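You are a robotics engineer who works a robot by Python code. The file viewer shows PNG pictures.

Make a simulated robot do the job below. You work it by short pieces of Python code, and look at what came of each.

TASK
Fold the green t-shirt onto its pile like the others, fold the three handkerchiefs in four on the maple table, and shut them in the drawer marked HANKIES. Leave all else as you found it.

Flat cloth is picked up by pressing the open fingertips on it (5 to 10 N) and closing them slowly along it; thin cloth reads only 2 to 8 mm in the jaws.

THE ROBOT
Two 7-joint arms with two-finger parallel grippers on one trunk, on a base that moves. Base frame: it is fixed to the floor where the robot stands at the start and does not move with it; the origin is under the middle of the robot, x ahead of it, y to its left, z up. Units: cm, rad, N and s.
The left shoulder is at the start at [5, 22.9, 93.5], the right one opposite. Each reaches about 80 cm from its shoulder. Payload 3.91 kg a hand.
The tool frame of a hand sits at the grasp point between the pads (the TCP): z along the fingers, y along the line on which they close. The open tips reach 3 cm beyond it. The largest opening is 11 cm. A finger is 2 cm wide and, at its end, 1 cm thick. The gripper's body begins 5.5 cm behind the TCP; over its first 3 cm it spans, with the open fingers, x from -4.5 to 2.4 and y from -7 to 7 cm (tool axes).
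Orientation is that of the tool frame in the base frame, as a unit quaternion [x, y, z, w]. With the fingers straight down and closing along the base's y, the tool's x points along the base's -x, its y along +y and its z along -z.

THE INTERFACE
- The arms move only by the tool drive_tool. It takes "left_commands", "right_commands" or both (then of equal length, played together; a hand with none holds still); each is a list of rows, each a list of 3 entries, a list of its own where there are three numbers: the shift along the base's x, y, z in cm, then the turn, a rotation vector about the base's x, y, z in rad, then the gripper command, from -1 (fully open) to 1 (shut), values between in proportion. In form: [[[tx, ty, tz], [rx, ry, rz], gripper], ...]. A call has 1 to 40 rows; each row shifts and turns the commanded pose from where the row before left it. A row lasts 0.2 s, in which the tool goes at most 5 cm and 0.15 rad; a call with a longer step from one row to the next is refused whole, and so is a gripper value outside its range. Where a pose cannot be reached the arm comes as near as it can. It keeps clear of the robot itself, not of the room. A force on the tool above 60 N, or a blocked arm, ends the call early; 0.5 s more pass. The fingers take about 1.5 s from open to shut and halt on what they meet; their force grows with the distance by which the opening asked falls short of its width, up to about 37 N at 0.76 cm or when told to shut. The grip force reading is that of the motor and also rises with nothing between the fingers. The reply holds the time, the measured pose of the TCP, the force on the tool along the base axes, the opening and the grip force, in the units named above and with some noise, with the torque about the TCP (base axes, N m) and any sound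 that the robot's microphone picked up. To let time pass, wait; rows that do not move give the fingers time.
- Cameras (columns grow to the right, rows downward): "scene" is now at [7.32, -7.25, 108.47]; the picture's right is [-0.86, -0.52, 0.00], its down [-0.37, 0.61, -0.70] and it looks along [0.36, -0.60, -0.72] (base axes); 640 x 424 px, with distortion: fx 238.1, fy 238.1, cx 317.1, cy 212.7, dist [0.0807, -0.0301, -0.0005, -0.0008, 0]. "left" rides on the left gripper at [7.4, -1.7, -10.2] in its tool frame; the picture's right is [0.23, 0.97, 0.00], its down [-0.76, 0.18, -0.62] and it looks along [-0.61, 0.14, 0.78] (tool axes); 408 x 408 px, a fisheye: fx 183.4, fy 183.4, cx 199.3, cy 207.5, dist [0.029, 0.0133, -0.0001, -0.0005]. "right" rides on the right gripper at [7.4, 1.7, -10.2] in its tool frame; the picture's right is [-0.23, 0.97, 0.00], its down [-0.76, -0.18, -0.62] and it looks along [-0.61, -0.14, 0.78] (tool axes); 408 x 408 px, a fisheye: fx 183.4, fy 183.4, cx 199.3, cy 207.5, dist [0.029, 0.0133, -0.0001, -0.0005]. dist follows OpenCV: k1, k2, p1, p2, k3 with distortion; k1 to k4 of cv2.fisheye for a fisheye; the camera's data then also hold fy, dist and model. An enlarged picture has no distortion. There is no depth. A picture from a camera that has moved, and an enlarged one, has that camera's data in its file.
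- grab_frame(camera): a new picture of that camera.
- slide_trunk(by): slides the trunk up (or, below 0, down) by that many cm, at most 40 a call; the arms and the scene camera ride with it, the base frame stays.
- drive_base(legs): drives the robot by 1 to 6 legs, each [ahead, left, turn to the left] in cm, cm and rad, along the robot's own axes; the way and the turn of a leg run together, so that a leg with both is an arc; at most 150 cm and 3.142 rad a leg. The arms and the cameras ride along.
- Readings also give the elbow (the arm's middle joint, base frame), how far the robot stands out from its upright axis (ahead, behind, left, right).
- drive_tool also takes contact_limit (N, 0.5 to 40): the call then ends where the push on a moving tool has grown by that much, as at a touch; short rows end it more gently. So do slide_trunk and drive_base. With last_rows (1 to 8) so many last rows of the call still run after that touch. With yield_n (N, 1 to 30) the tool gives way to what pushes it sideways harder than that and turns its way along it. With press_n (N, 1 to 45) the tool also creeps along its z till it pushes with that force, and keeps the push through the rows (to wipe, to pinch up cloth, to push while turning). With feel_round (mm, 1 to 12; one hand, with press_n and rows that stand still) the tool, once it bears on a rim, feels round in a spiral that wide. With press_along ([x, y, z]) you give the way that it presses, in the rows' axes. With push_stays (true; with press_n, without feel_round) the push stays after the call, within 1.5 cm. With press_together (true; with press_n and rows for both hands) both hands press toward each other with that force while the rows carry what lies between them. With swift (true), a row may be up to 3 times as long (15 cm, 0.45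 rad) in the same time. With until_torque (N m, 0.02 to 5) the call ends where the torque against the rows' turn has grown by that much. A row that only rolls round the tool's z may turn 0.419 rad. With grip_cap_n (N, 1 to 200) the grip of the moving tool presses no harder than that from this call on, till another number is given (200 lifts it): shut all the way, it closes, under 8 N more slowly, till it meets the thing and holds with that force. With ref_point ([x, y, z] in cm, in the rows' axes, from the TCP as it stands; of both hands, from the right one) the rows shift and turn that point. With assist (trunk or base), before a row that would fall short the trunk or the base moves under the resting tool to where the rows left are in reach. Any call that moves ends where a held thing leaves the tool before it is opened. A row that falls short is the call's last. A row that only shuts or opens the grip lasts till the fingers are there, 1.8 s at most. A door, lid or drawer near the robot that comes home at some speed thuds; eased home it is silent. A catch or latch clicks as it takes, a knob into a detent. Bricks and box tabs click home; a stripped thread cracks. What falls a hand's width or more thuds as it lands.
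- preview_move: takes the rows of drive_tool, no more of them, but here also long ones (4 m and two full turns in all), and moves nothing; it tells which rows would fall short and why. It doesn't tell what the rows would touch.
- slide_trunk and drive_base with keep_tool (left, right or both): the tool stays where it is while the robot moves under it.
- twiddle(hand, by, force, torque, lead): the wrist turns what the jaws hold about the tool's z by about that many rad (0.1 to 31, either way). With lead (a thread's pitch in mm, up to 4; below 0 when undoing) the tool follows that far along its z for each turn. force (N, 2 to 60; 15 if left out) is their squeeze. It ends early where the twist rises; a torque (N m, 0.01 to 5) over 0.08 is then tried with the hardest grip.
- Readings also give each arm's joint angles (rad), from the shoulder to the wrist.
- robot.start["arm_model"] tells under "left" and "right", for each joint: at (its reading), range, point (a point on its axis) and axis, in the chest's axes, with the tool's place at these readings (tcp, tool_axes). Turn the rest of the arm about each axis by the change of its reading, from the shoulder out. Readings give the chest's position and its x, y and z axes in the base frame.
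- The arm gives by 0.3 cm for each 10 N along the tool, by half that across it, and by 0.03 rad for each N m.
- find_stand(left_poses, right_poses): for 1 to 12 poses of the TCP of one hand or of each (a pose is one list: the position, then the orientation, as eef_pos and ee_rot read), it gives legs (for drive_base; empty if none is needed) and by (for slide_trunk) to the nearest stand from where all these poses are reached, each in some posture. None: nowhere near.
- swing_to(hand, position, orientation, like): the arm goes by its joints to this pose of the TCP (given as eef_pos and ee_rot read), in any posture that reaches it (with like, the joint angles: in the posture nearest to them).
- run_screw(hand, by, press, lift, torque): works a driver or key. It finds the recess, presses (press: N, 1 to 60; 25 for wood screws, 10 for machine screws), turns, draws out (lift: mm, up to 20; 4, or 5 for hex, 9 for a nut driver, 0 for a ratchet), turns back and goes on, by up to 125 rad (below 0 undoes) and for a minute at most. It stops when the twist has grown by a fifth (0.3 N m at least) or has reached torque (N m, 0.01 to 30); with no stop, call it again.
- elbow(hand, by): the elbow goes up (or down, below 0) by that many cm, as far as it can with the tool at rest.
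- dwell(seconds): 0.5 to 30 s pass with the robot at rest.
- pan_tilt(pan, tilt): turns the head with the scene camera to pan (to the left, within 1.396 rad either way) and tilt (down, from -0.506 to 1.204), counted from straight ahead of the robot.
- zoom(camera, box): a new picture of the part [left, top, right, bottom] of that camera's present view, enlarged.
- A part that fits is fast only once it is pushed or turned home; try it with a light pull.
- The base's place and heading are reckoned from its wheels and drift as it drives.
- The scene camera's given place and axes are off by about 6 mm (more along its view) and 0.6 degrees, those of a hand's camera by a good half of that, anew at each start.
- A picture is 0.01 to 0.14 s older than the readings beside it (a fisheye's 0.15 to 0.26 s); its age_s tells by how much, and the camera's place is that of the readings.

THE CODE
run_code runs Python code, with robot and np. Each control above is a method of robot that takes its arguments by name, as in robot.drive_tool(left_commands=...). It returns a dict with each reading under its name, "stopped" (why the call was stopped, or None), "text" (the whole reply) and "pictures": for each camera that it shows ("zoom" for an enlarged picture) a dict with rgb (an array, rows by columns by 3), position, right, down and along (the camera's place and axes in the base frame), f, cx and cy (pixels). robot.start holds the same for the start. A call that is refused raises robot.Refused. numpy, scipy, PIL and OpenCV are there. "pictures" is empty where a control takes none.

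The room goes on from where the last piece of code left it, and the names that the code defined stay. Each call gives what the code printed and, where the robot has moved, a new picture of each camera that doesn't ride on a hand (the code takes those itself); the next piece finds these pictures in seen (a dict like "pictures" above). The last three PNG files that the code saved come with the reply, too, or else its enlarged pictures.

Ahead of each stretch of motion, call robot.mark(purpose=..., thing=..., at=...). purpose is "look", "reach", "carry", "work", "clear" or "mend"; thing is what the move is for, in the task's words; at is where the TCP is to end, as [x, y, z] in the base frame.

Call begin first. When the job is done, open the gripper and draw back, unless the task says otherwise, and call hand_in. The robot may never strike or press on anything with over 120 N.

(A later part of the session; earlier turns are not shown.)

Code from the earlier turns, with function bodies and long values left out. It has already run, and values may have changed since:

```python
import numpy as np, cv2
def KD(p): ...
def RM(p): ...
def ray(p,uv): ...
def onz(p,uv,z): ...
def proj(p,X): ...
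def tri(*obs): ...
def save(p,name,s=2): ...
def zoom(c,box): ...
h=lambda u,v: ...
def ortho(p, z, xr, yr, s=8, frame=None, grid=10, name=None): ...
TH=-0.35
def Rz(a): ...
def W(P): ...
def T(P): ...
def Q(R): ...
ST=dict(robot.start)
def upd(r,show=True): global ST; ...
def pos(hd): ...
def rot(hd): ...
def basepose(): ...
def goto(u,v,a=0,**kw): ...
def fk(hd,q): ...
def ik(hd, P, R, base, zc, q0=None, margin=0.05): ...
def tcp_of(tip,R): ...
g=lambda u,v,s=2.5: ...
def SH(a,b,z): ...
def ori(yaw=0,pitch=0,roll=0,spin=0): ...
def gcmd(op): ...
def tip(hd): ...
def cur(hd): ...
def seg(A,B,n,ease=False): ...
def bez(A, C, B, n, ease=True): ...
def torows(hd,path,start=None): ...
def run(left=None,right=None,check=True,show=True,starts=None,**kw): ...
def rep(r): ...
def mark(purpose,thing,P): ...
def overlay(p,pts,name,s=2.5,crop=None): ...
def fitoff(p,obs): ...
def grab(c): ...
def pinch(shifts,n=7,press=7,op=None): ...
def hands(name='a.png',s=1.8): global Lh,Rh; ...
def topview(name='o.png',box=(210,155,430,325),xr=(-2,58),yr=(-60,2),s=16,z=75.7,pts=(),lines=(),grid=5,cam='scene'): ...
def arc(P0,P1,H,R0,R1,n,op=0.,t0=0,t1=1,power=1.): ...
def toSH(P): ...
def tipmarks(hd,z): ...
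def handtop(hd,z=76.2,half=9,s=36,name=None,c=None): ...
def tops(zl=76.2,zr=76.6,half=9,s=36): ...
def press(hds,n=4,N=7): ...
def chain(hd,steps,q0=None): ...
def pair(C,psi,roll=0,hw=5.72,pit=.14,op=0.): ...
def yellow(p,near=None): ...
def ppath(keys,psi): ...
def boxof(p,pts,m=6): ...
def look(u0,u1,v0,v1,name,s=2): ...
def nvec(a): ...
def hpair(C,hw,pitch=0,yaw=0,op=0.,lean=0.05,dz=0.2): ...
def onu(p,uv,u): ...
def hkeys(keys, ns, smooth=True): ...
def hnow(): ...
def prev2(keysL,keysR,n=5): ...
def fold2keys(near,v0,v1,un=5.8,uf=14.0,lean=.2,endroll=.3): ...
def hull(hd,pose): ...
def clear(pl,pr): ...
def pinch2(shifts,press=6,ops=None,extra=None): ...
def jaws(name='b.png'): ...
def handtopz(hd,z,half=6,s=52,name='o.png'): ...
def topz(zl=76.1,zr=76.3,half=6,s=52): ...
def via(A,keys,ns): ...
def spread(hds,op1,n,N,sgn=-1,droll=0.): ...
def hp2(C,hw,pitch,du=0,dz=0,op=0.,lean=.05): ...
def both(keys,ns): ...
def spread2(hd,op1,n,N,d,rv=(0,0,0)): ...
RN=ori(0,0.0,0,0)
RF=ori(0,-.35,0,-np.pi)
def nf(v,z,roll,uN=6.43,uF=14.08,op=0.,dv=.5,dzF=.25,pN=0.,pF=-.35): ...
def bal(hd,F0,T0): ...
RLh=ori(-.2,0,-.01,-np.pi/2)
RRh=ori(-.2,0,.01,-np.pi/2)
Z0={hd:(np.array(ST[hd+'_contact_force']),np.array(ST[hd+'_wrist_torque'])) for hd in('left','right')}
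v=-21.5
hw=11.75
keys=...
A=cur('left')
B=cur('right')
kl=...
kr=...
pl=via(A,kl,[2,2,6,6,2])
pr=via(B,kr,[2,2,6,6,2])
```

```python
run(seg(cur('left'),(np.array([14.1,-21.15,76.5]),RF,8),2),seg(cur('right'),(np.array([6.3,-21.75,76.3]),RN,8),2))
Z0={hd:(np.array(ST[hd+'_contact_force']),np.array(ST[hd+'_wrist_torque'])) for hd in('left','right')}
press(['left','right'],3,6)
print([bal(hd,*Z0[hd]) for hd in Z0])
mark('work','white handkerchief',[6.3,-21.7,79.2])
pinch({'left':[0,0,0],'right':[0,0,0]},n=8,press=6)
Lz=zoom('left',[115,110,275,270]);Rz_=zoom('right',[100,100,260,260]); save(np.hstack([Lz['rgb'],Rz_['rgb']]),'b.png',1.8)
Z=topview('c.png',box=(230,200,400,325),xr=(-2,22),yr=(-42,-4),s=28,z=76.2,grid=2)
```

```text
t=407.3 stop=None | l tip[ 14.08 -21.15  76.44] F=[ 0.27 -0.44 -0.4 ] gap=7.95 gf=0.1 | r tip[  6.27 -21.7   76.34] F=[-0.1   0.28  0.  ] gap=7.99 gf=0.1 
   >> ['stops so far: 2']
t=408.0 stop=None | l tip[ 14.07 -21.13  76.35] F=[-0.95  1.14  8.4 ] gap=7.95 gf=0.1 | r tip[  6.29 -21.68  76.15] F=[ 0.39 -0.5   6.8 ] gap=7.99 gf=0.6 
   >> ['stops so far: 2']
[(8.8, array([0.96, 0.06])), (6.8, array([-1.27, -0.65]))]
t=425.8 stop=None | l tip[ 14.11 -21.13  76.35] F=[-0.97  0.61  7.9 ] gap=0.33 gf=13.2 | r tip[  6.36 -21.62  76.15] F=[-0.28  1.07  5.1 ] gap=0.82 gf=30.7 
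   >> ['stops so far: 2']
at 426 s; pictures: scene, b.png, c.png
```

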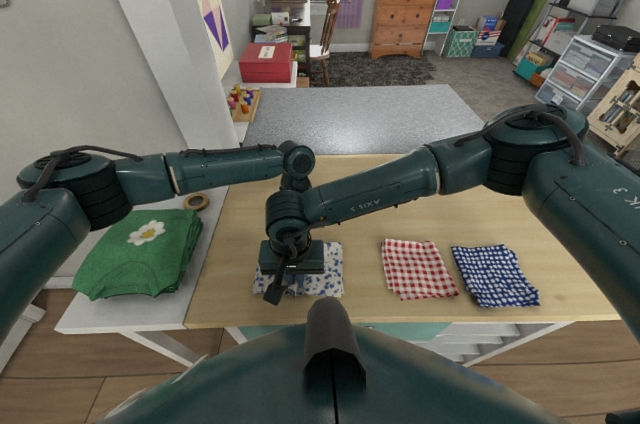

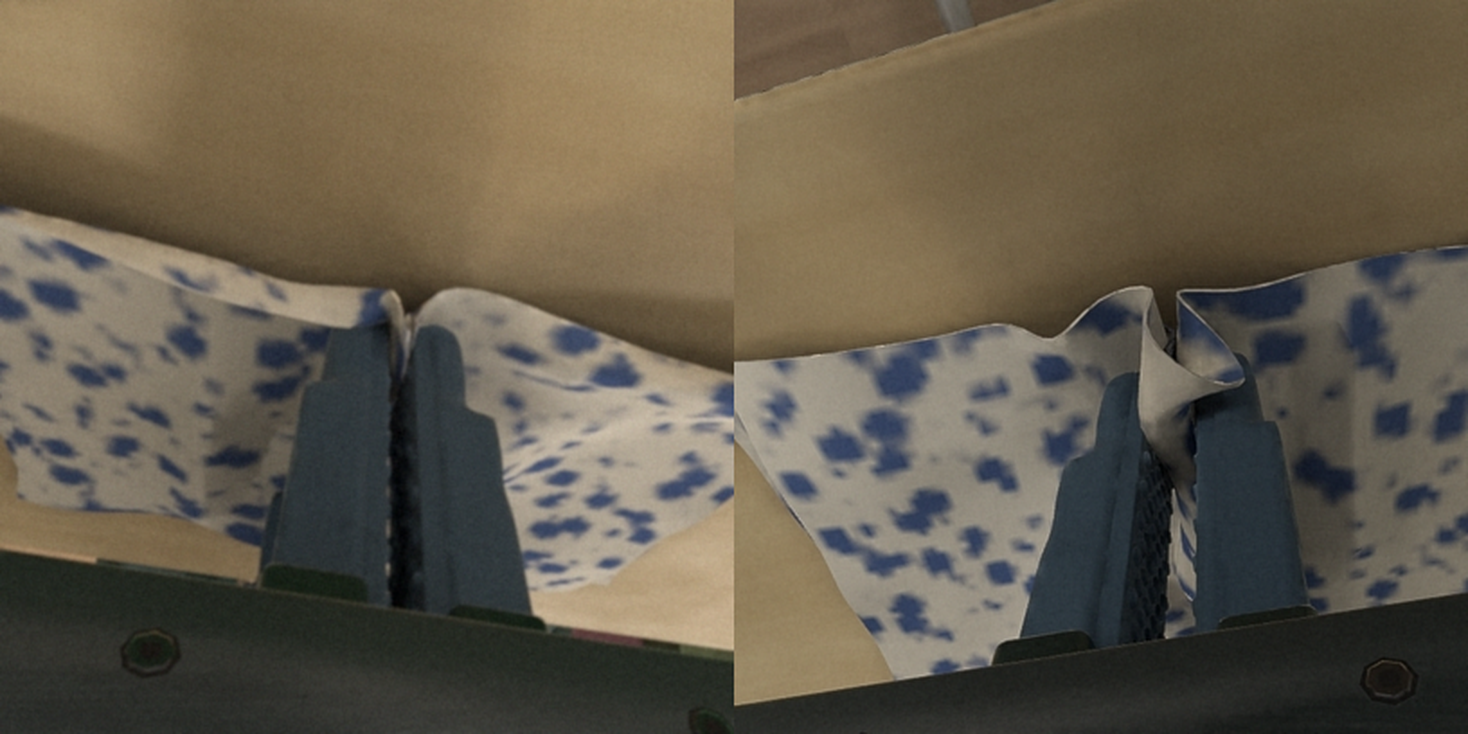

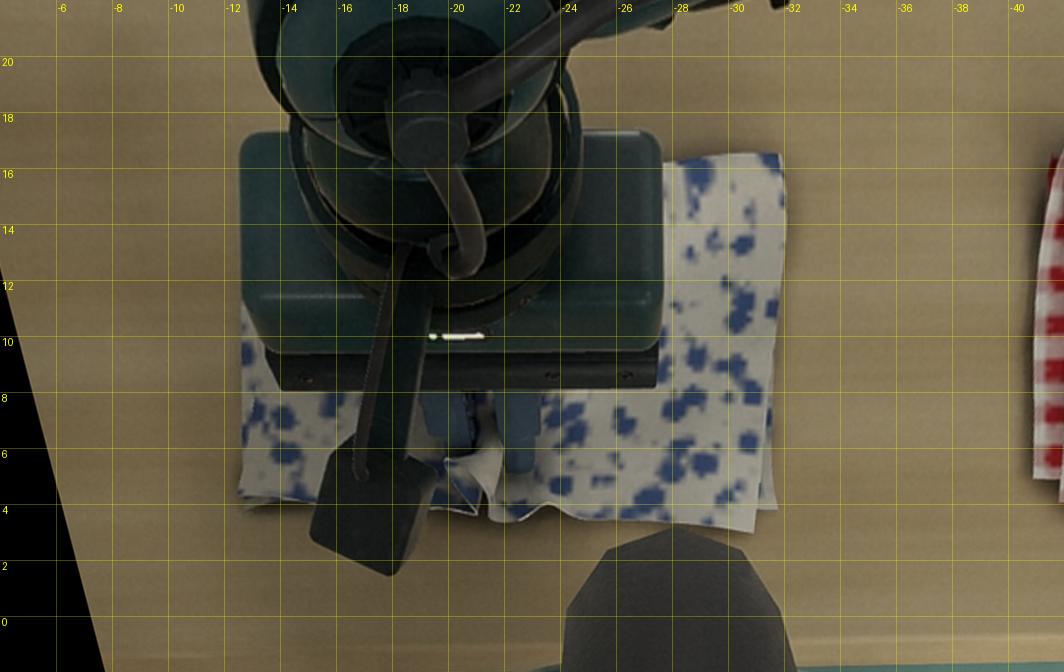

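```python
kw=dict(uN=6.36,uF=14.1)
keys=[nf(-21.2,82.3,0,**kw),nf(-18.2,88.3,0,**kw),nf(-22.2,85.9,.08,**kw),nf(-28,81.7,.25,**kw),nf(-30.8,77.7,.38,**kw)]
pl,pr=both(keys,[3,4,3,4,3])
mark('work','white handkerchief',[6.4,-31.9,80.2])
r=run(pl,pr)
hands('a.png'); Z=topview('c.png',box=(260,200,430,325),xr=(-2,22),yr=(-46,-14),s=30,z=76.3,grid=2)
```

```text
t=429.7 stop=None | l tip[ 14.01 -30.32  77.61] F=[ 0.37 -0.72 -0.7 ] gap=0.3 gf=12.6 | r tip[  6.29 -30.93  77.3 ] F=[0.35 1.09 0.5 ] gap=0.82 gf=29.9 
   >> ['stops so far: 2']
at 430 s; pictures: scene, a.png, c.png
```

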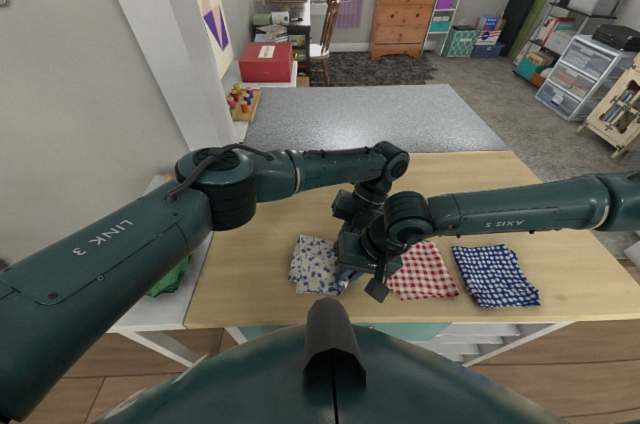

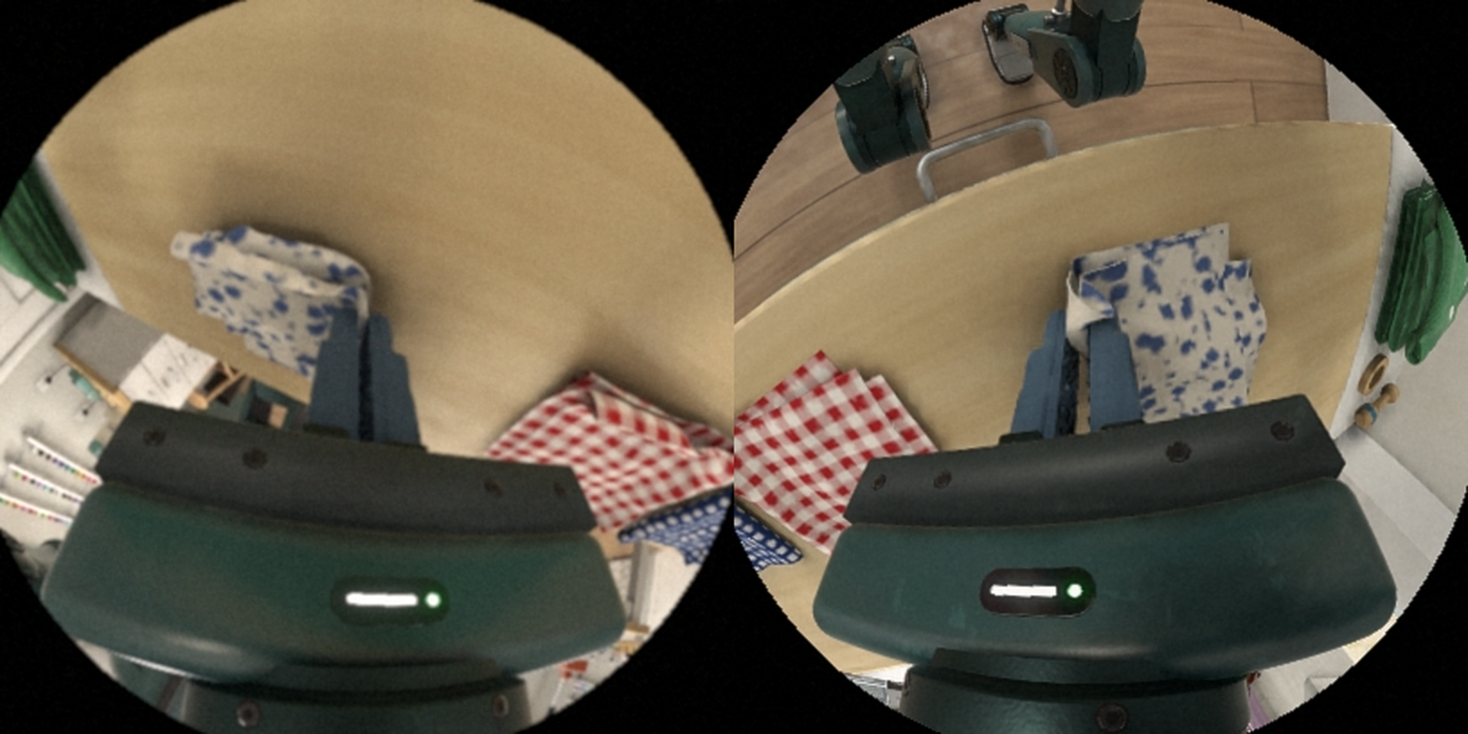

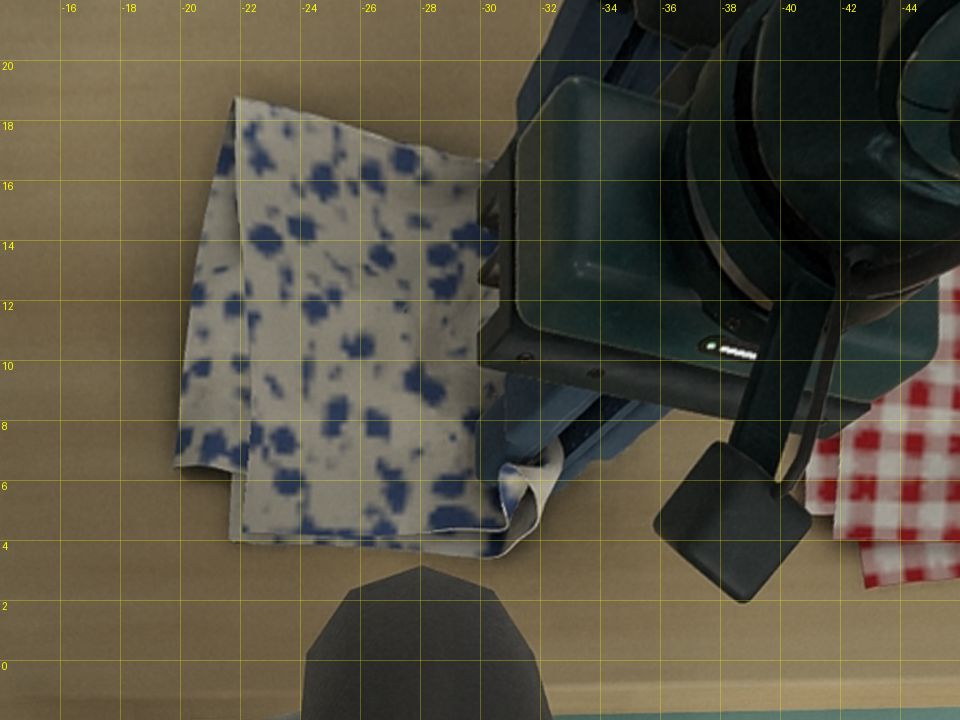

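```python
mark('clear','white handkerchief',[12,-22,92])
k1=nf(-31.7,77.9,.33,op=3.0,**kw); k2=nf(-35.8,79.9,.15,op=3.6,**kw)
kl=[k1[0],k2[0],(np.array([20,-29,86]),ori(0,-.15,0,-np.pi*.82),3.6),(np.array([20,-8,88]),ori(0,.35,0,-np.pi/2),4.5)]
kr=[k1[1],k2[1],(np.array([8,-41,86]),ori(0,0,.1,0),3.6),(np.array([12,-52,90]),ori(0,.15,0,0),4.5)]
pl=via(cur('left'),kl,[3,3,5,9]); pr=via(cur('right'),kr,[3,3,5,9])
print(clear(pl,pr))
r=run(pl,pr)
Z=topview('c.png',box=(260,200,560,325),xr=(-4,22),yr=(-74,-16),s=24,z=76.4,grid=2)
print(ST['chest position'],ST['trunk travel left (down, up)'],ST['stands out'])
```

```text
[2.1, 2.1, 2.0, 2.1, 2.2, 2.4, 2.6, 3.3, 4.7, 6.3, 7.6, 9.3, 11.3, 13.9, 16.8, 19.9, 23.1, 26.3, 29.2, 32.0]
t=434.2 stop=None | l tip[20.   -8.   87.96] F=[ 0.52 -0.55 -0.6 ] gap=4.46 gf=0.0 | r tip[ 12.   -52.01  90.03] F=[-0.07  0.19 -0.1 ] gap=4.49 gf=0.1 
   >> ['stops so far: 2']
[9.76, -32.43, 109.73] [-31.8, 18.5] [51.0, 30.0, 51.0, 57.0]
at 434 s; pictures: scene, c.png
```

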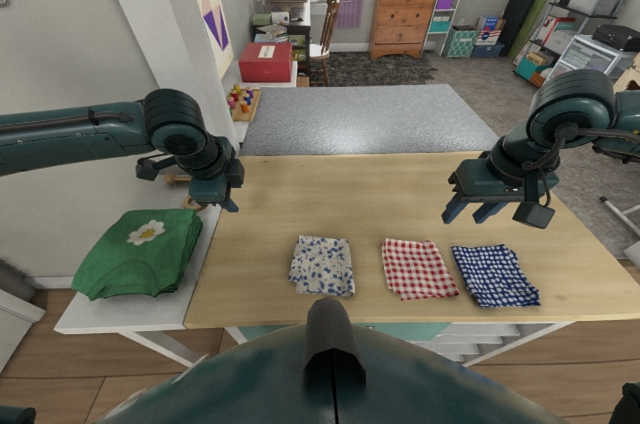

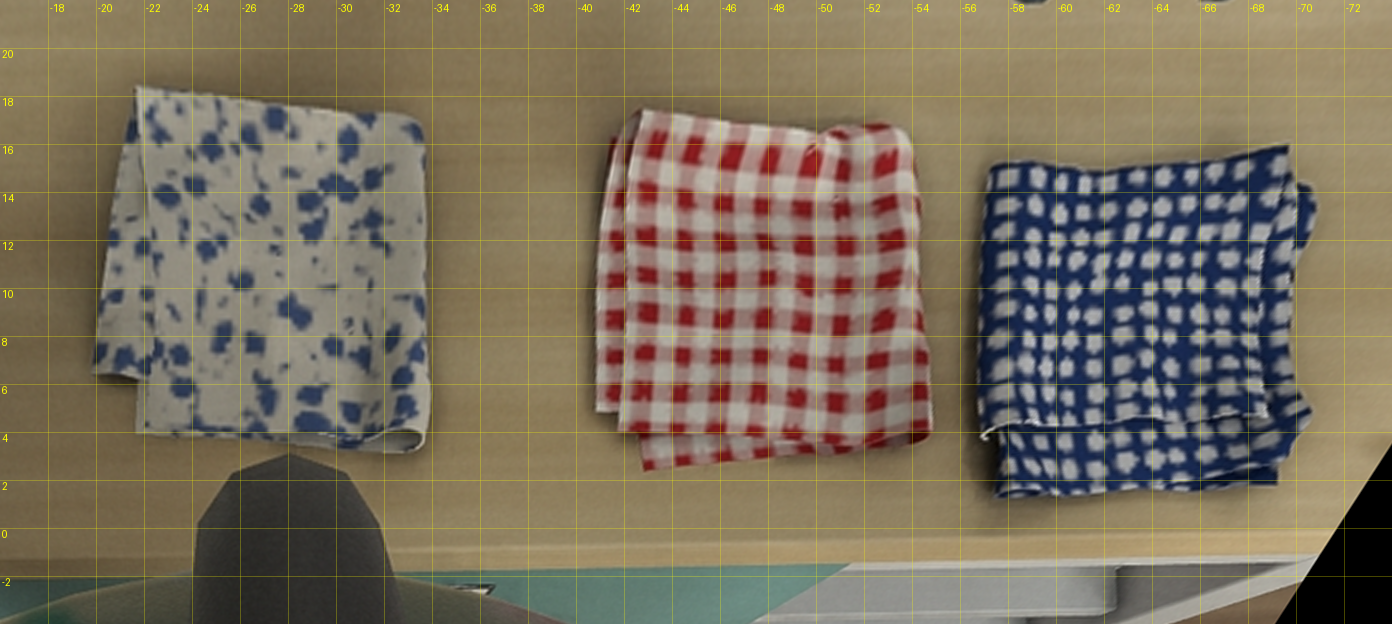

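```python
hands('a.png')
print(robot.start['arm_model']['left'][0] if isinstance(robot.start['arm_model']['left'],list) else {k:(v if k!='joints' else v[:2]) for k,v in robot.start['arm_model']['left'].items()})
print(ST['chest axes'], T(np.array(ST['chest position'])), T(np.array(ST['left_elbow'])), T(np.array(ST['right_elbow'])))
```

```text
{'at': [1.68372, 0.17488, -1.45944, 1.59558, 1.69175, -1.6996, 1.43798], 'range': [[-1.15192, 2.96706], [-0.40143, 2.56563], [-2.56563, 2.56563], [0.03491, 2.51327], [-2.86234, 2.86234], [-2.00713, 2.00713], [-3.00197, 3.00197]], 'point': [[5.0, 16.46, 0.0], [5.0, 22.9, 0.0], [14.1, 24.52, 1.03], [35.65, 26.34, 3.7], [38.91, 17.2, 5.15], [41.67, -2.84, 7.74], [41.63, -2.84, 2.24]], 'axis': [[0.0, -1.0, 0.0], [-0.1127, 0.0, 0.9936], [-0.9785, -0.174, -0.111], [0.1313, -0.1094, -0.9853], [-0.135, 0.9827, -0.1271], [-0.9908, -0.1354, 0.0055], [0.0056, -0.0006, 1.0]], 'slides': [False, False, False, False, False, False, False], 'tcp': [41.56, -2.83, -11.26], 'tool_axes': [[-1.0, -0.003, 0.0056], [-0.003, 1.0, 0.0006], [-0.0056, 0.0006, -1.0]]}
[[0.9382, -0.346, 0.0], [0.346, 0.9382, 0.0], [0.0, 0.0, 1.0]] [-27.51 -25.94 109.73] [ -0.7   19.12 110.2 ] [ -8.72 -76.43 113.1 ]
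at 434 s; pictures: a.png
```

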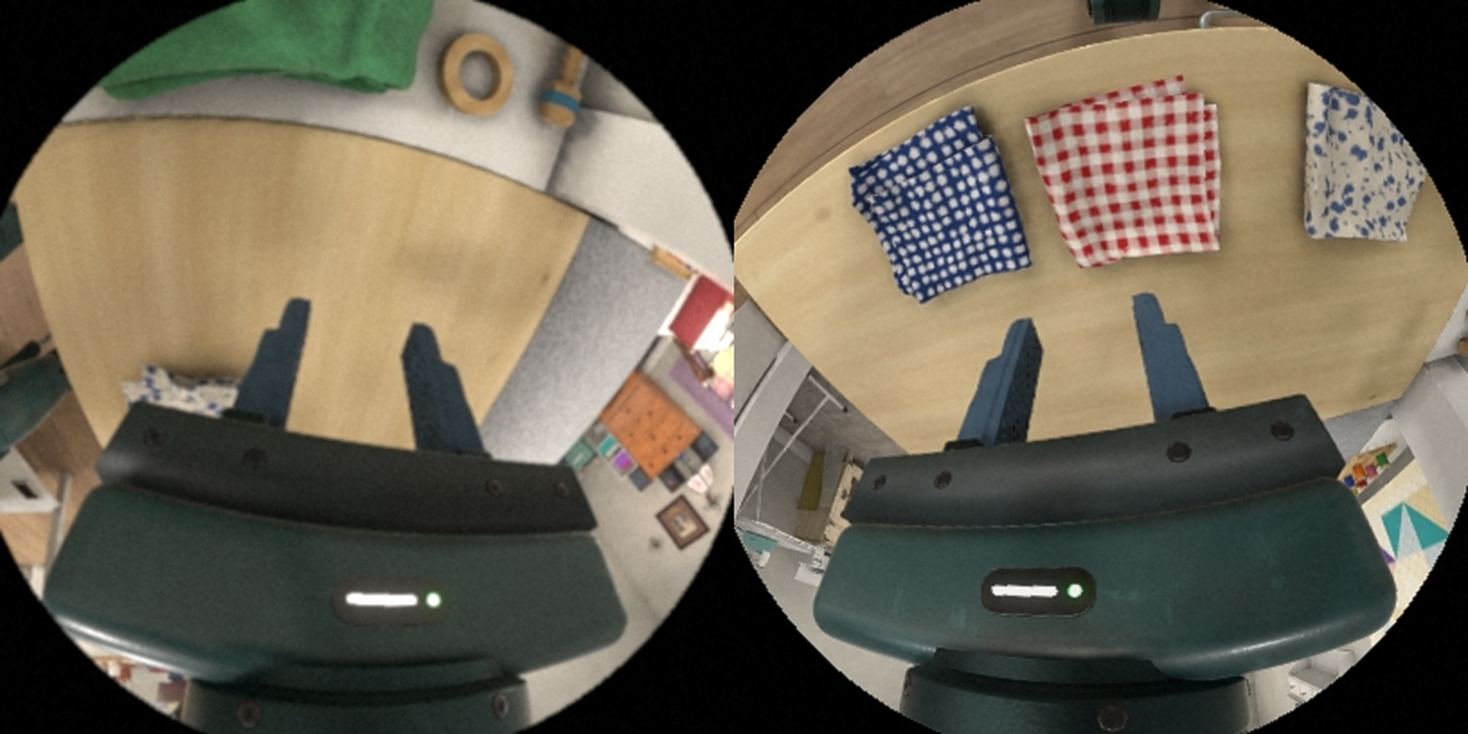

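```python
mark('reach','drawer marked HANKIES',[-3,-27,91])
goto(-51,-43)
pS=grab('scene')
D1=zoom('scene',boxof(pS,[[u,v,z] for u in(-6,2) for v in(-5,-56) for z in(54,77)],2)); save(D1,'a.png',2)
hands('b.png')
```

```text
t=440.8 stop=stopped in leg 1: the robot was blocked (the scanner: something stands in the base's way); the commanded pose is now the measured one | l tip[ -3.14 -24.55  87.99] F=[ 0.43 -0.59 -0.4 ] gap=4.46 gf=0.0 | r tip[-10.64 -68.61  90.  ] F=[-0.1   0.28 -0.2 ] gap=4.49 gf=0.1 
   >> ['stops so far: 3', "stopped in leg 1: the robot was blocked (the scanner: something stands in the base's way); the commanded pose is now the measured one"]
base (array([-50.63, -43.45]), 0.009999999999999953) [51.0, 30.0, 51.0, 57.0]
at 441 s; pictures: scene, a.png, b.png
```

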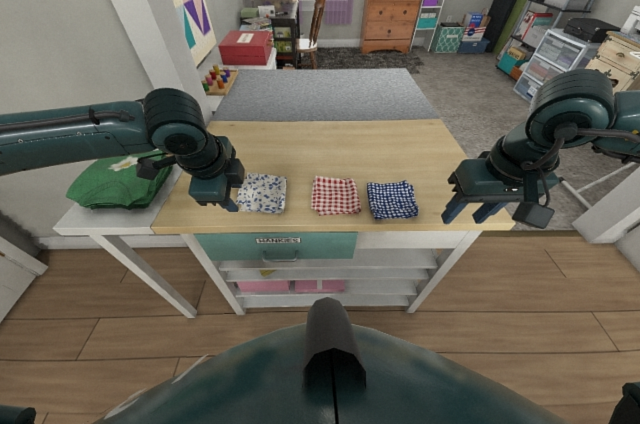

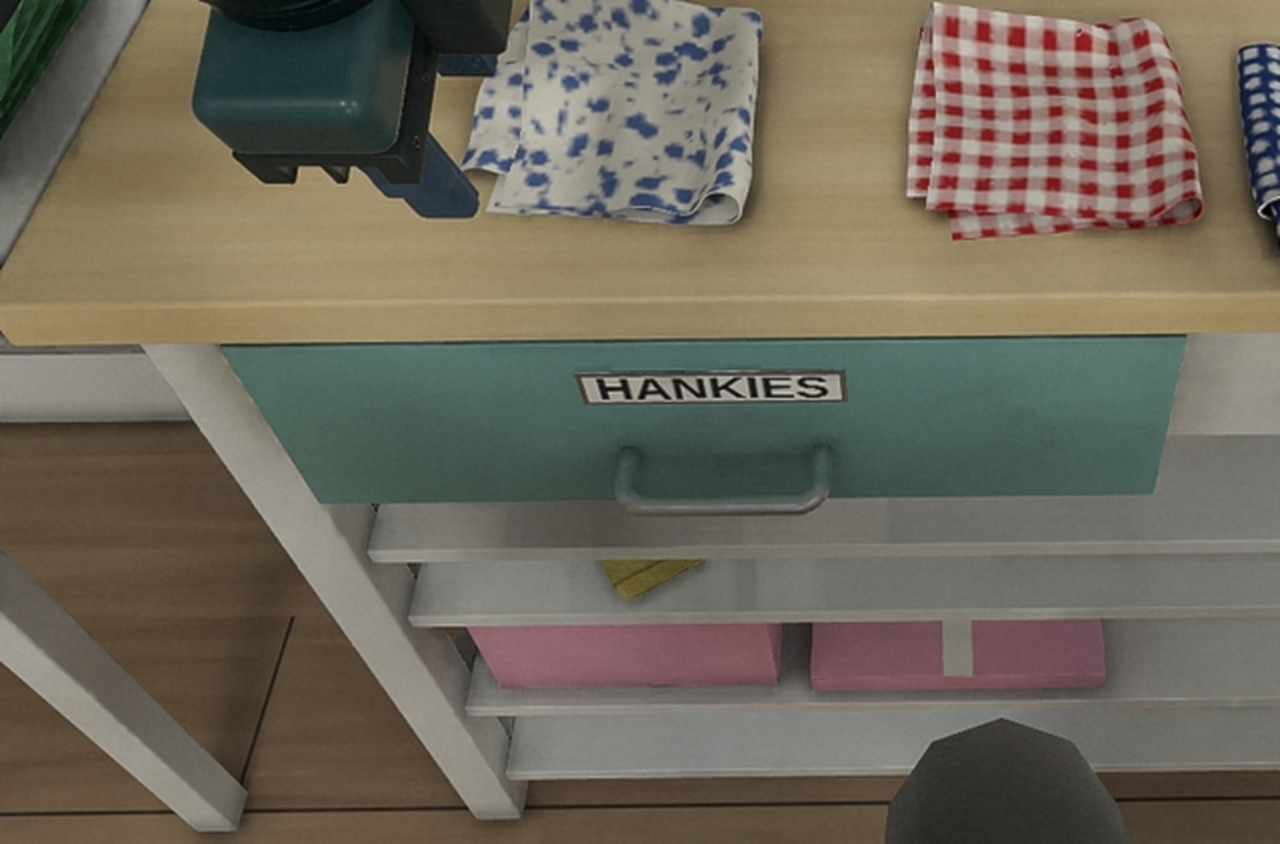

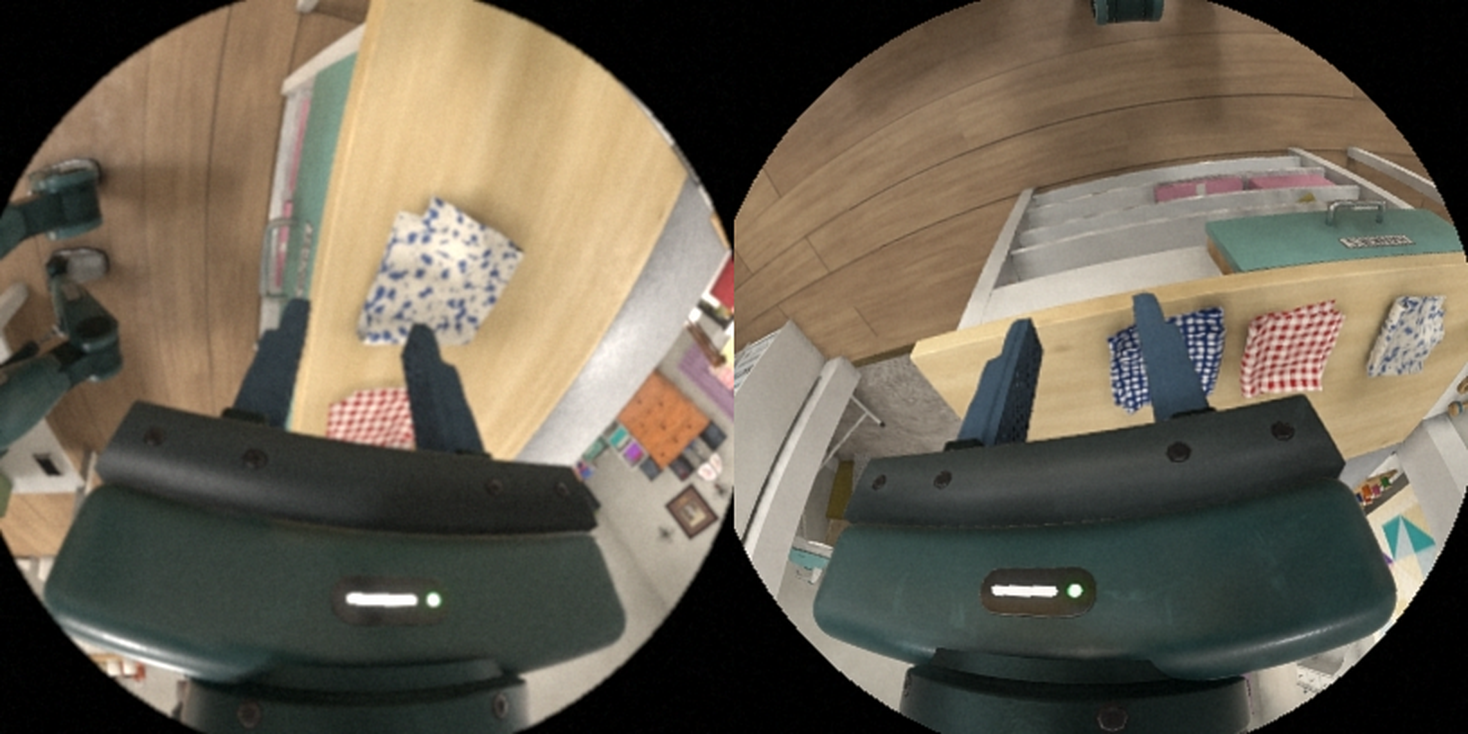

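```python
pL,pR=grab('left'),grab('right')
box=[[u,v,z] for u in(-6,1) for v in(-24,-38) for z in(60,68)]
HS=zoom('scene',boxof(pS,box,2)); HL=zoom('left',boxof(pL,box,2)); HR=zoom('right',boxof(pR,box,2))
save(HS,'a.png',2); save(HL,'b.png',2); save(HR,'c.png',2)
```

```text
at 441 s; pictures: a.png, b.png, c.png
```

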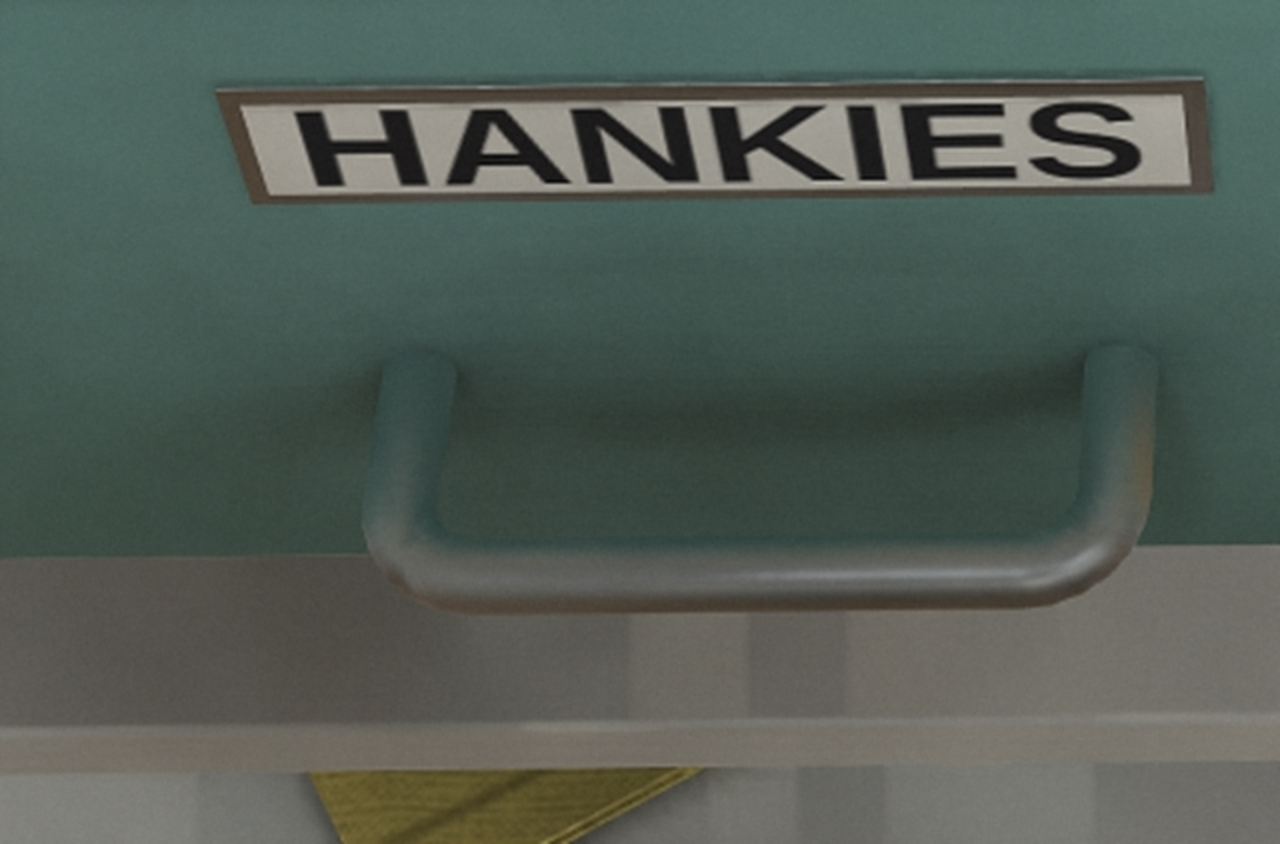

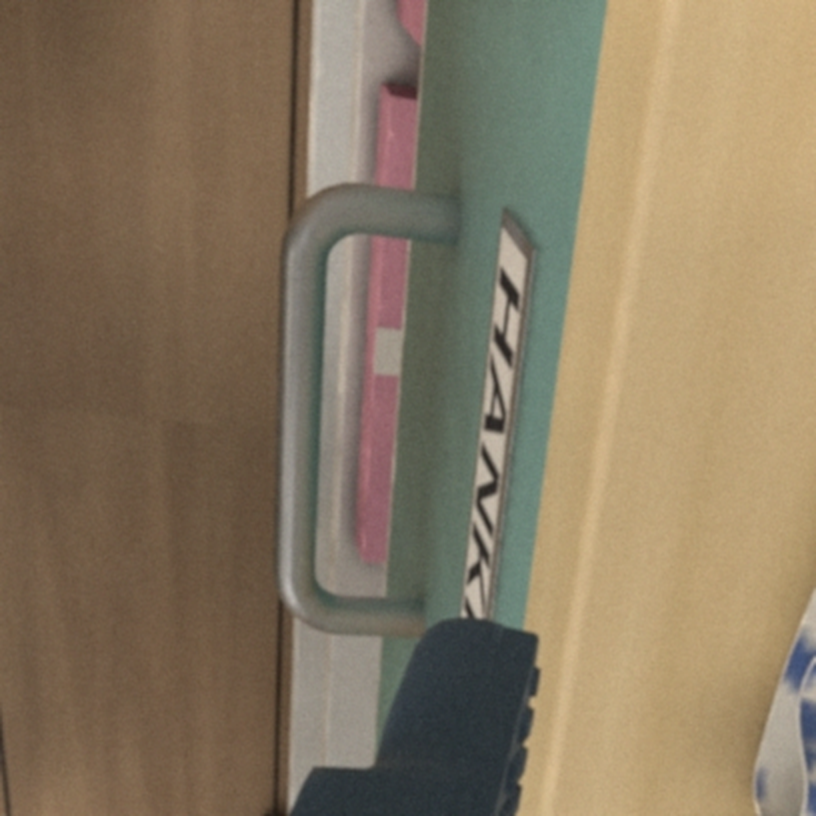

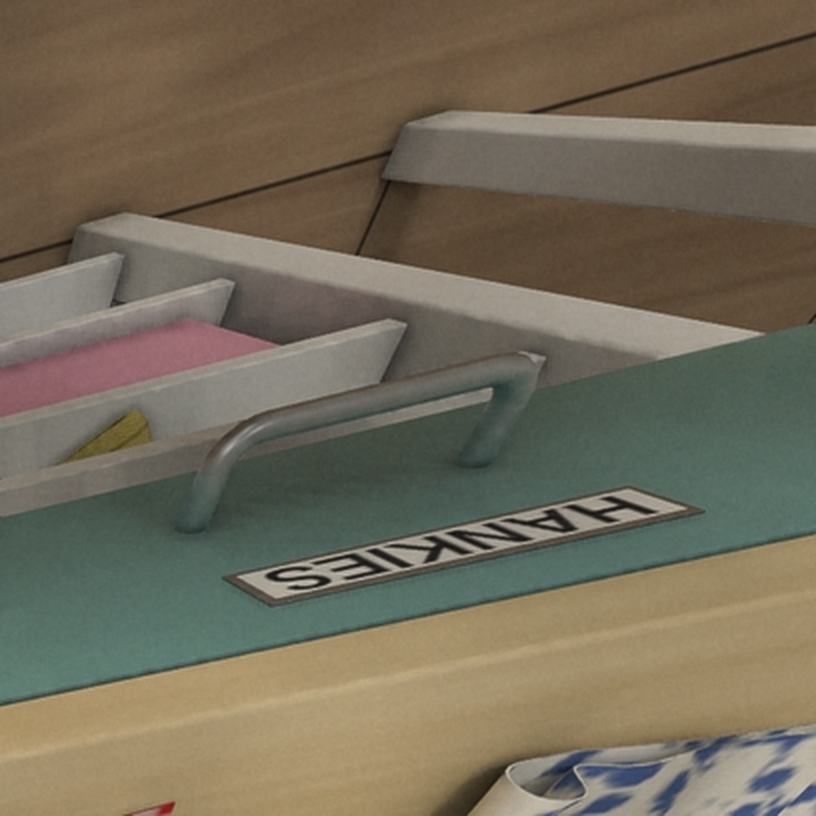

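```python
for nm,o in [('left root',((420,372),(455,220),(476,455))),('right root',((1122,366),(422,618),(192,522))),('left bend',((398,578),(303,207),(520,368))),('right bend',((1108,572),(296,614),(235,433))),('label tl',((217,90),(537,249),(704,511)))]:
    X,e=tri((HS,h(*o[0])),(HL,h(*o[1])),(HR,h(*o[2]))); print(nm,T(X),e)
for uv in [(220,346),(1186,336),(320,503),(1153,494)]: print(onu(D1,h(*uv),-.3))
print(T(onz(D1,h(300,300),75.9)),T(onz(D1,h(1200,295),75.9)))
b=(-50.63,-43.45,.01); zc=109.7
RHd=ori(0,1.1,0,-np.pi/2)
chain('left',[('pre',[-9,-31,67],RHd,b,zc),('grip',[-2.5,-31,62.5],RHd,b,zc),('pull',[-16,-31,62.5],RHd,b,zc),('pull',[-28,-31,62.5],RHd,b,zc)])
RHd=ori(0,.9,0,-np.pi/2)
chain('left',[('pre',[-9,-31,67],RHd,b,zc),('grip',[-2.5,-31,62.5],RHd,b,zc),('pull',[-16,-31,62.5],RHd,b,zc),('pull',[-28,-31,62.5],RHd,b,zc)])
```

```text
left root [ -1.24 -26.7   63.51] [0.39, 0.26, 0.32]
right root [ -1.01 -36.37  63.4 ] [0.33, 0.25, 0.34]
left bend [ -4.29 -26.93  63.45] [0.32, 0.2, 0.17]
right bend [ -4.19 -36.36  63.59] [0.35, 0.26, 0.3]
label tl [ -1.13 -25.23  70.24] [0.37, 0.22, 0.22]
[[-0.3  -9.06 70.98]]
[[ -0.3  -53.8   72.24]]
[[-0.3  -9.02 56.73]]
[[ -0.3  -53.84  58.29]]
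[[ -1.41 -14.81  75.9 ]] [[ -0.81 -53.88  75.9 ]]
left  pre      err 0.0 [ 0.9   0.57 -2.07  1.91 -0.45 -1.5   0.49] elbow [-25.42  -5.16  92.04]
left  grip     err 0.0 [ 0.9   0.48 -2.04  1.6  -0.41 -1.27  0.57] elbow [-24.31  -7.68  91.37]
left  pull     err 0.0 [ 0.73  0.52 -2.15  1.85 -0.59 -1.6   0.58] elbow [-28.31  -6.43  88.28]
left  pull     err 0.0 [ 0.52  0.48 -2.27  1.9  -0.78 -1.87  0.59] elbow [-33.11  -7.53  84.52]
left  pre      err 0.0 [ 0.98  0.6  -2.02  1.99 -0.18 -1.4   0.4 ] elbow [-24.52  -4.16  94.13]
left  grip     err 0.0 [ 0.97  0.52 -1.99  1.68 -0.15 -1.17  0.42] elbow [-23.39  -6.59  93.38]
left  pull     err 0.0 [ 0.81  0.57 -2.1   1.96 -0.36 -1.5   0.49] elbow [-27.17  -5.08  90.26]
left  pull     err 0.0 [ 0.59  0.53 -2.24  2.05 -0.58 -1.78  0.54] elbow [-31.59  -6.09  86.17]
at 441 s; pictures: none, as the robot has not moved
```

```python
RHd=ori(0,1.1,0,-np.pi/2); fd=np.array([np.sin(1.1),0,-np.cos(1.1)]); bar=np.array([-4.25,-31.1,63.5])
mark('reach','drawer marked HANKIES',bar-1.6*fd)
pl=bez(cur('left'),[[-10,-28,82],[-13,-31,68.5]],(bar-2.5*fd,RHd,3.2),12)
r=run(pl)
Lz=zoom('left',[115,90,275,250]); save(Lz,'b.png',2); hands('a.png')
pS=grab('scene'); HS=zoom('scene',boxof(pS,box,6)); save(HS,'c.png',1.5)
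```

```text
t=443.6 stop=None | l tip[ -6.57 -31.12  64.6 ] F=[ 0.27 -0.75 -0.8 ] gap=3.27 gf=0.1 | r tip[-10.64 -68.61  89.99] F=[ 0.03 -0.09 -0.3 ] gap=4.49 gf=0.0 
   >> ['stops so far: 3']
at 444 s; pictures: scene, b.png, a.png, c.png
```

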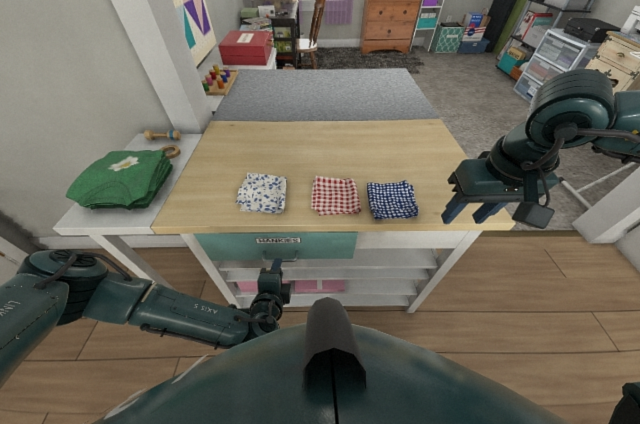

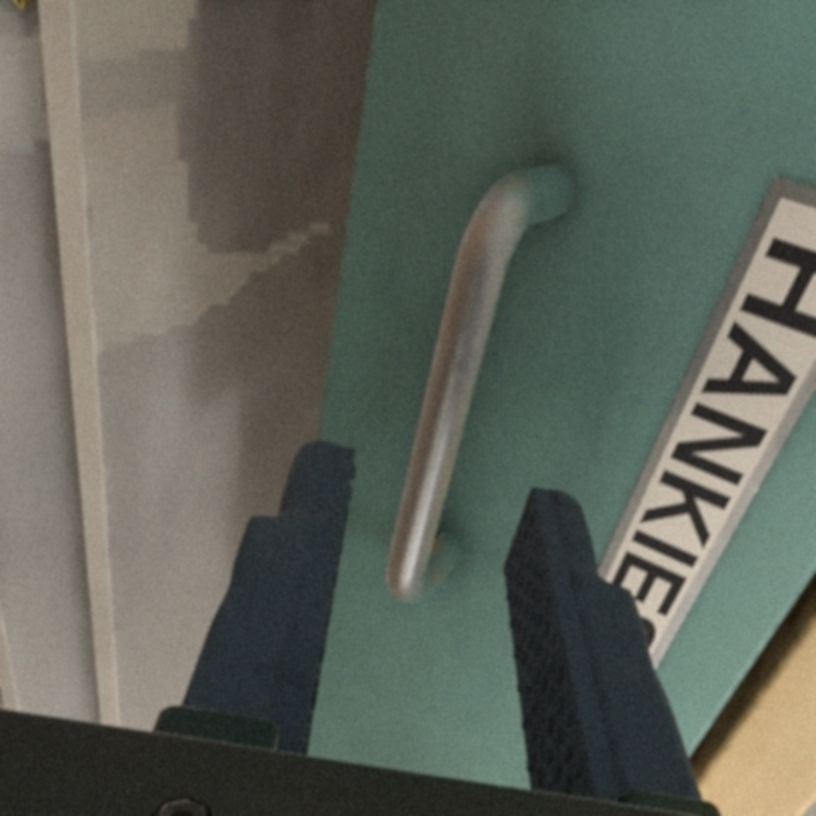

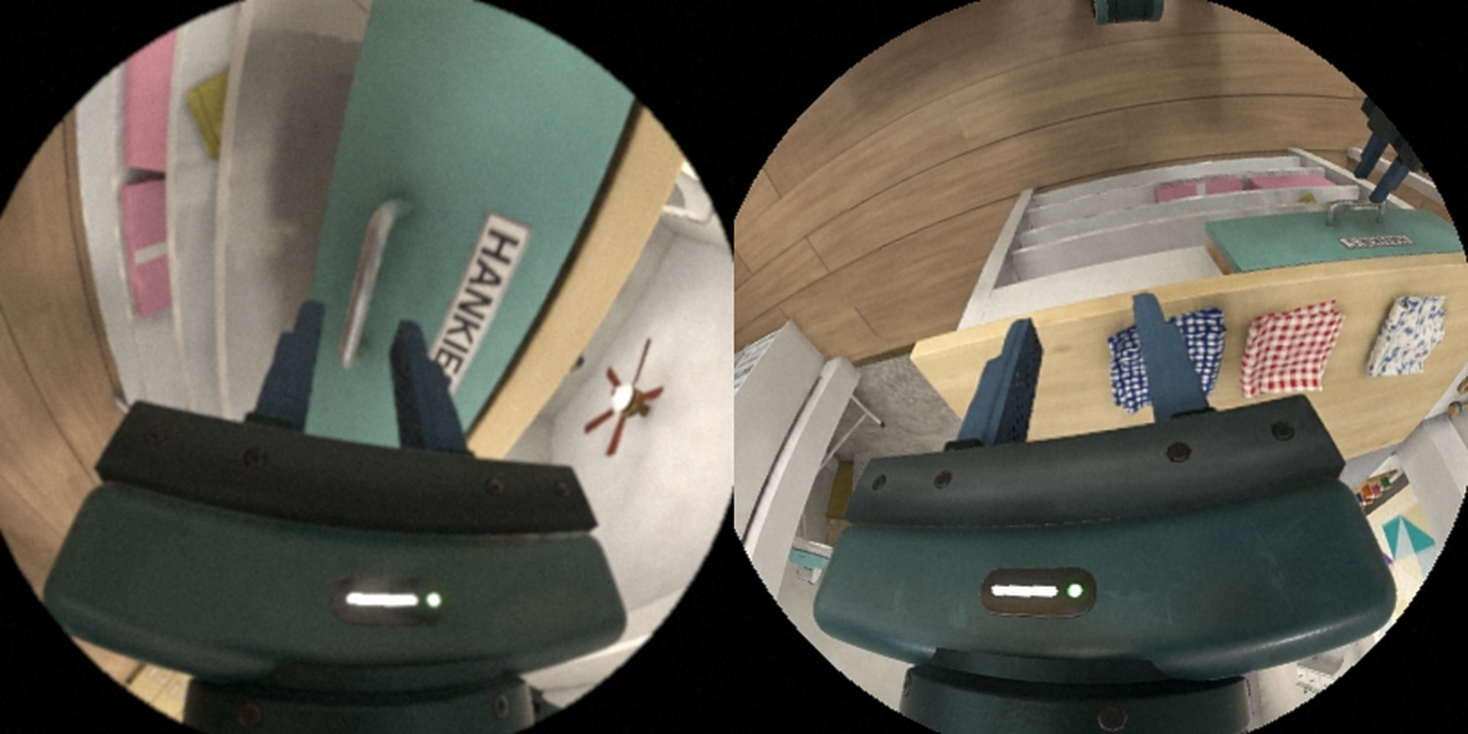

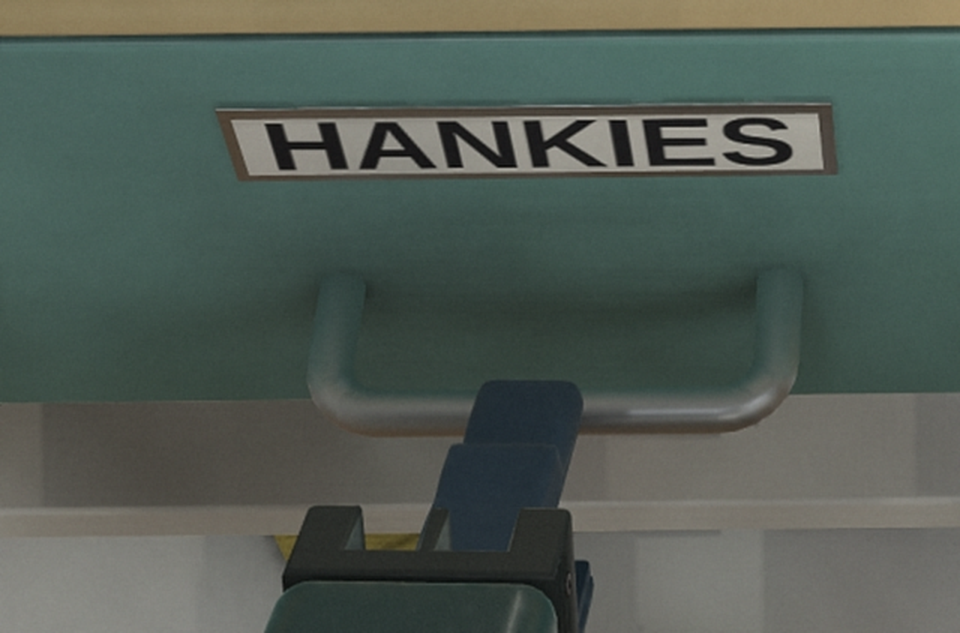

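```python
def fixL(Z):
    Z=dict(Z); k=Z['f']/183.4; Z['cx']+=3*k; Z['cy']+=2.5*k; return Z
def plane(Z,a,b):
    n=np.cross(ray(Z,h(*a))[0],ray(Z,h(*b))[0]); return n/np.linalg.norm(n),np.array(Z['position'],float)
n1,o1=plane(fixL(Lz),(472,290),(412,560)); n2,o2=plane(fixL(HL),(304,270),(297,560))
n3=Rz(TH)@np.array([0,1.,0]); X=T(np.linalg.solve(np.array([n1,n2,n3]),[n1@o1,n2@o2,n3@W([0,-31.2,0])])); print(X)
if np.linalg.norm(X-bar)<1.2:
    bar=X
    r=run(seg(cur('left'),(bar+1.4*fd,RHd,3.0),4),contact_limit=8)
    r=run([(tip('left'),RHd,0.)]*2,check=False)
    Lz2=zoom('left',[115,90,275,250]); save(Lz2,'b.png',1.5)
```

```text
[ -4.67 -31.2   63.37]
t=445.5 stop=None | l tip[ -3.38 -31.2   62.78] F=[ 0.92 -1.05 -0.8 ] gap=2.97 gf=0.1 | r tip[-10.64 -68.6   90.  ] F=[ 0.   0.  -0.4] gap=4.49 gf=0.0 
   >> ['stops so far: 3']
t=446.1 stop=None | l tip[ -3.17 -31.22  63.09] F=[2.04 0.53 5.2 ] gap=0.99 gf=36.7 | r tip[-10.67 -68.61  90.03] F=[ 0.07 -0.19 -0.3 ] gap=4.49 gf=0.1 
   >> ['stops so far: 3']
at 446 s; pictures: scene, b.png
```

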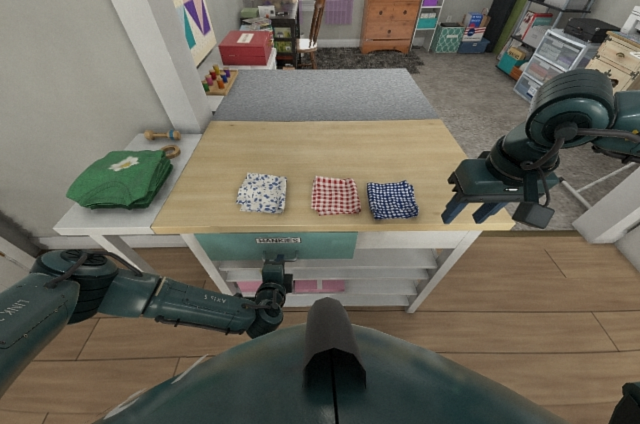

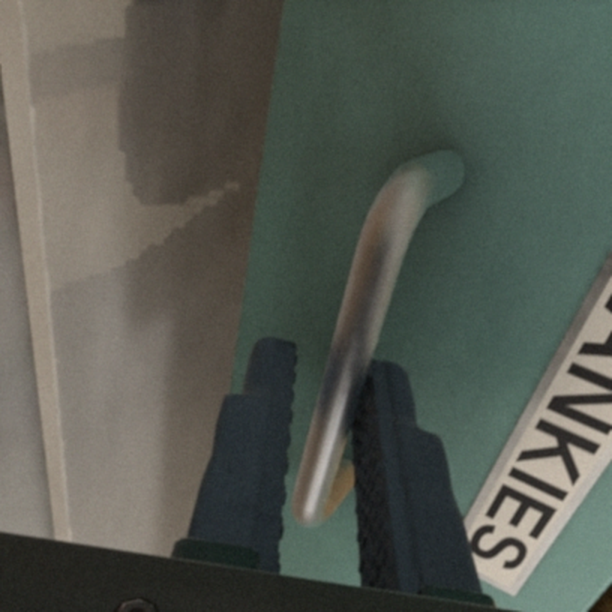

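```python
A=cur('left'); bar=A[0]-1.4*fd; print(bar)
def pullpath(D,p1,n=20,turn=.6):
    P=[]
    for i in range(1,n+1):
        s=i/n; e=.3*s+.7*(3*s*s-2*s**3); p=1.1+(p1-1.1)*min(1,e/turn)
        P.append((bar+np.array([-1,-.012,0])*D*e+1.4*np.array([np.sin(p),0,-np.cos(p)]),ori(0,p,0,-np.pi/2),0.))
    return P
for p1 in(1.1,.9,.7):
    print(p1,robot.preview_move(left_commands=torows('left',pullpath(25,p1)))['text'])
```

```text
[ -4.41 -31.22  63.72]
1.1 left hand would fall short: row 9, 10, 11, 12, 13, 14, 15, 16, 17, 18, 19, 20 (row 9: the arm would meet the robot's body; short by 1.2 cm and 0.0 rad; no clear posture reaches the last pose from here; it does with the base -20.0 cm ahead and 0.0 to the left; with assist the robot looks for a place from which the rows are in reach)
0.9 left hand would fall short: row 13, 14, 15, 16, 17, 18, 19, 20 (row 13: the arm would meet the robot's body; short by 1.5 cm and 0.0 rad; no clear posture reaches the last pose from here; it does with the base -10.0 cm ahead and 0.0 to the left; with assist the robot looks for a place from which the rows are in reach)
0.7 left hand would fall short: row 14, 15, 16, 17, 18, 19, 20 (row 14: the arm would meet the robot's body; short by 1.1 cm and 0.0 rad; no clear posture reaches the last pose from here; it does with the base -7.1 cm ahead and 7.1 to the left; with assist the robot looks for a place from which the rows are in reach)
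at 446 s; pictures: scene
```

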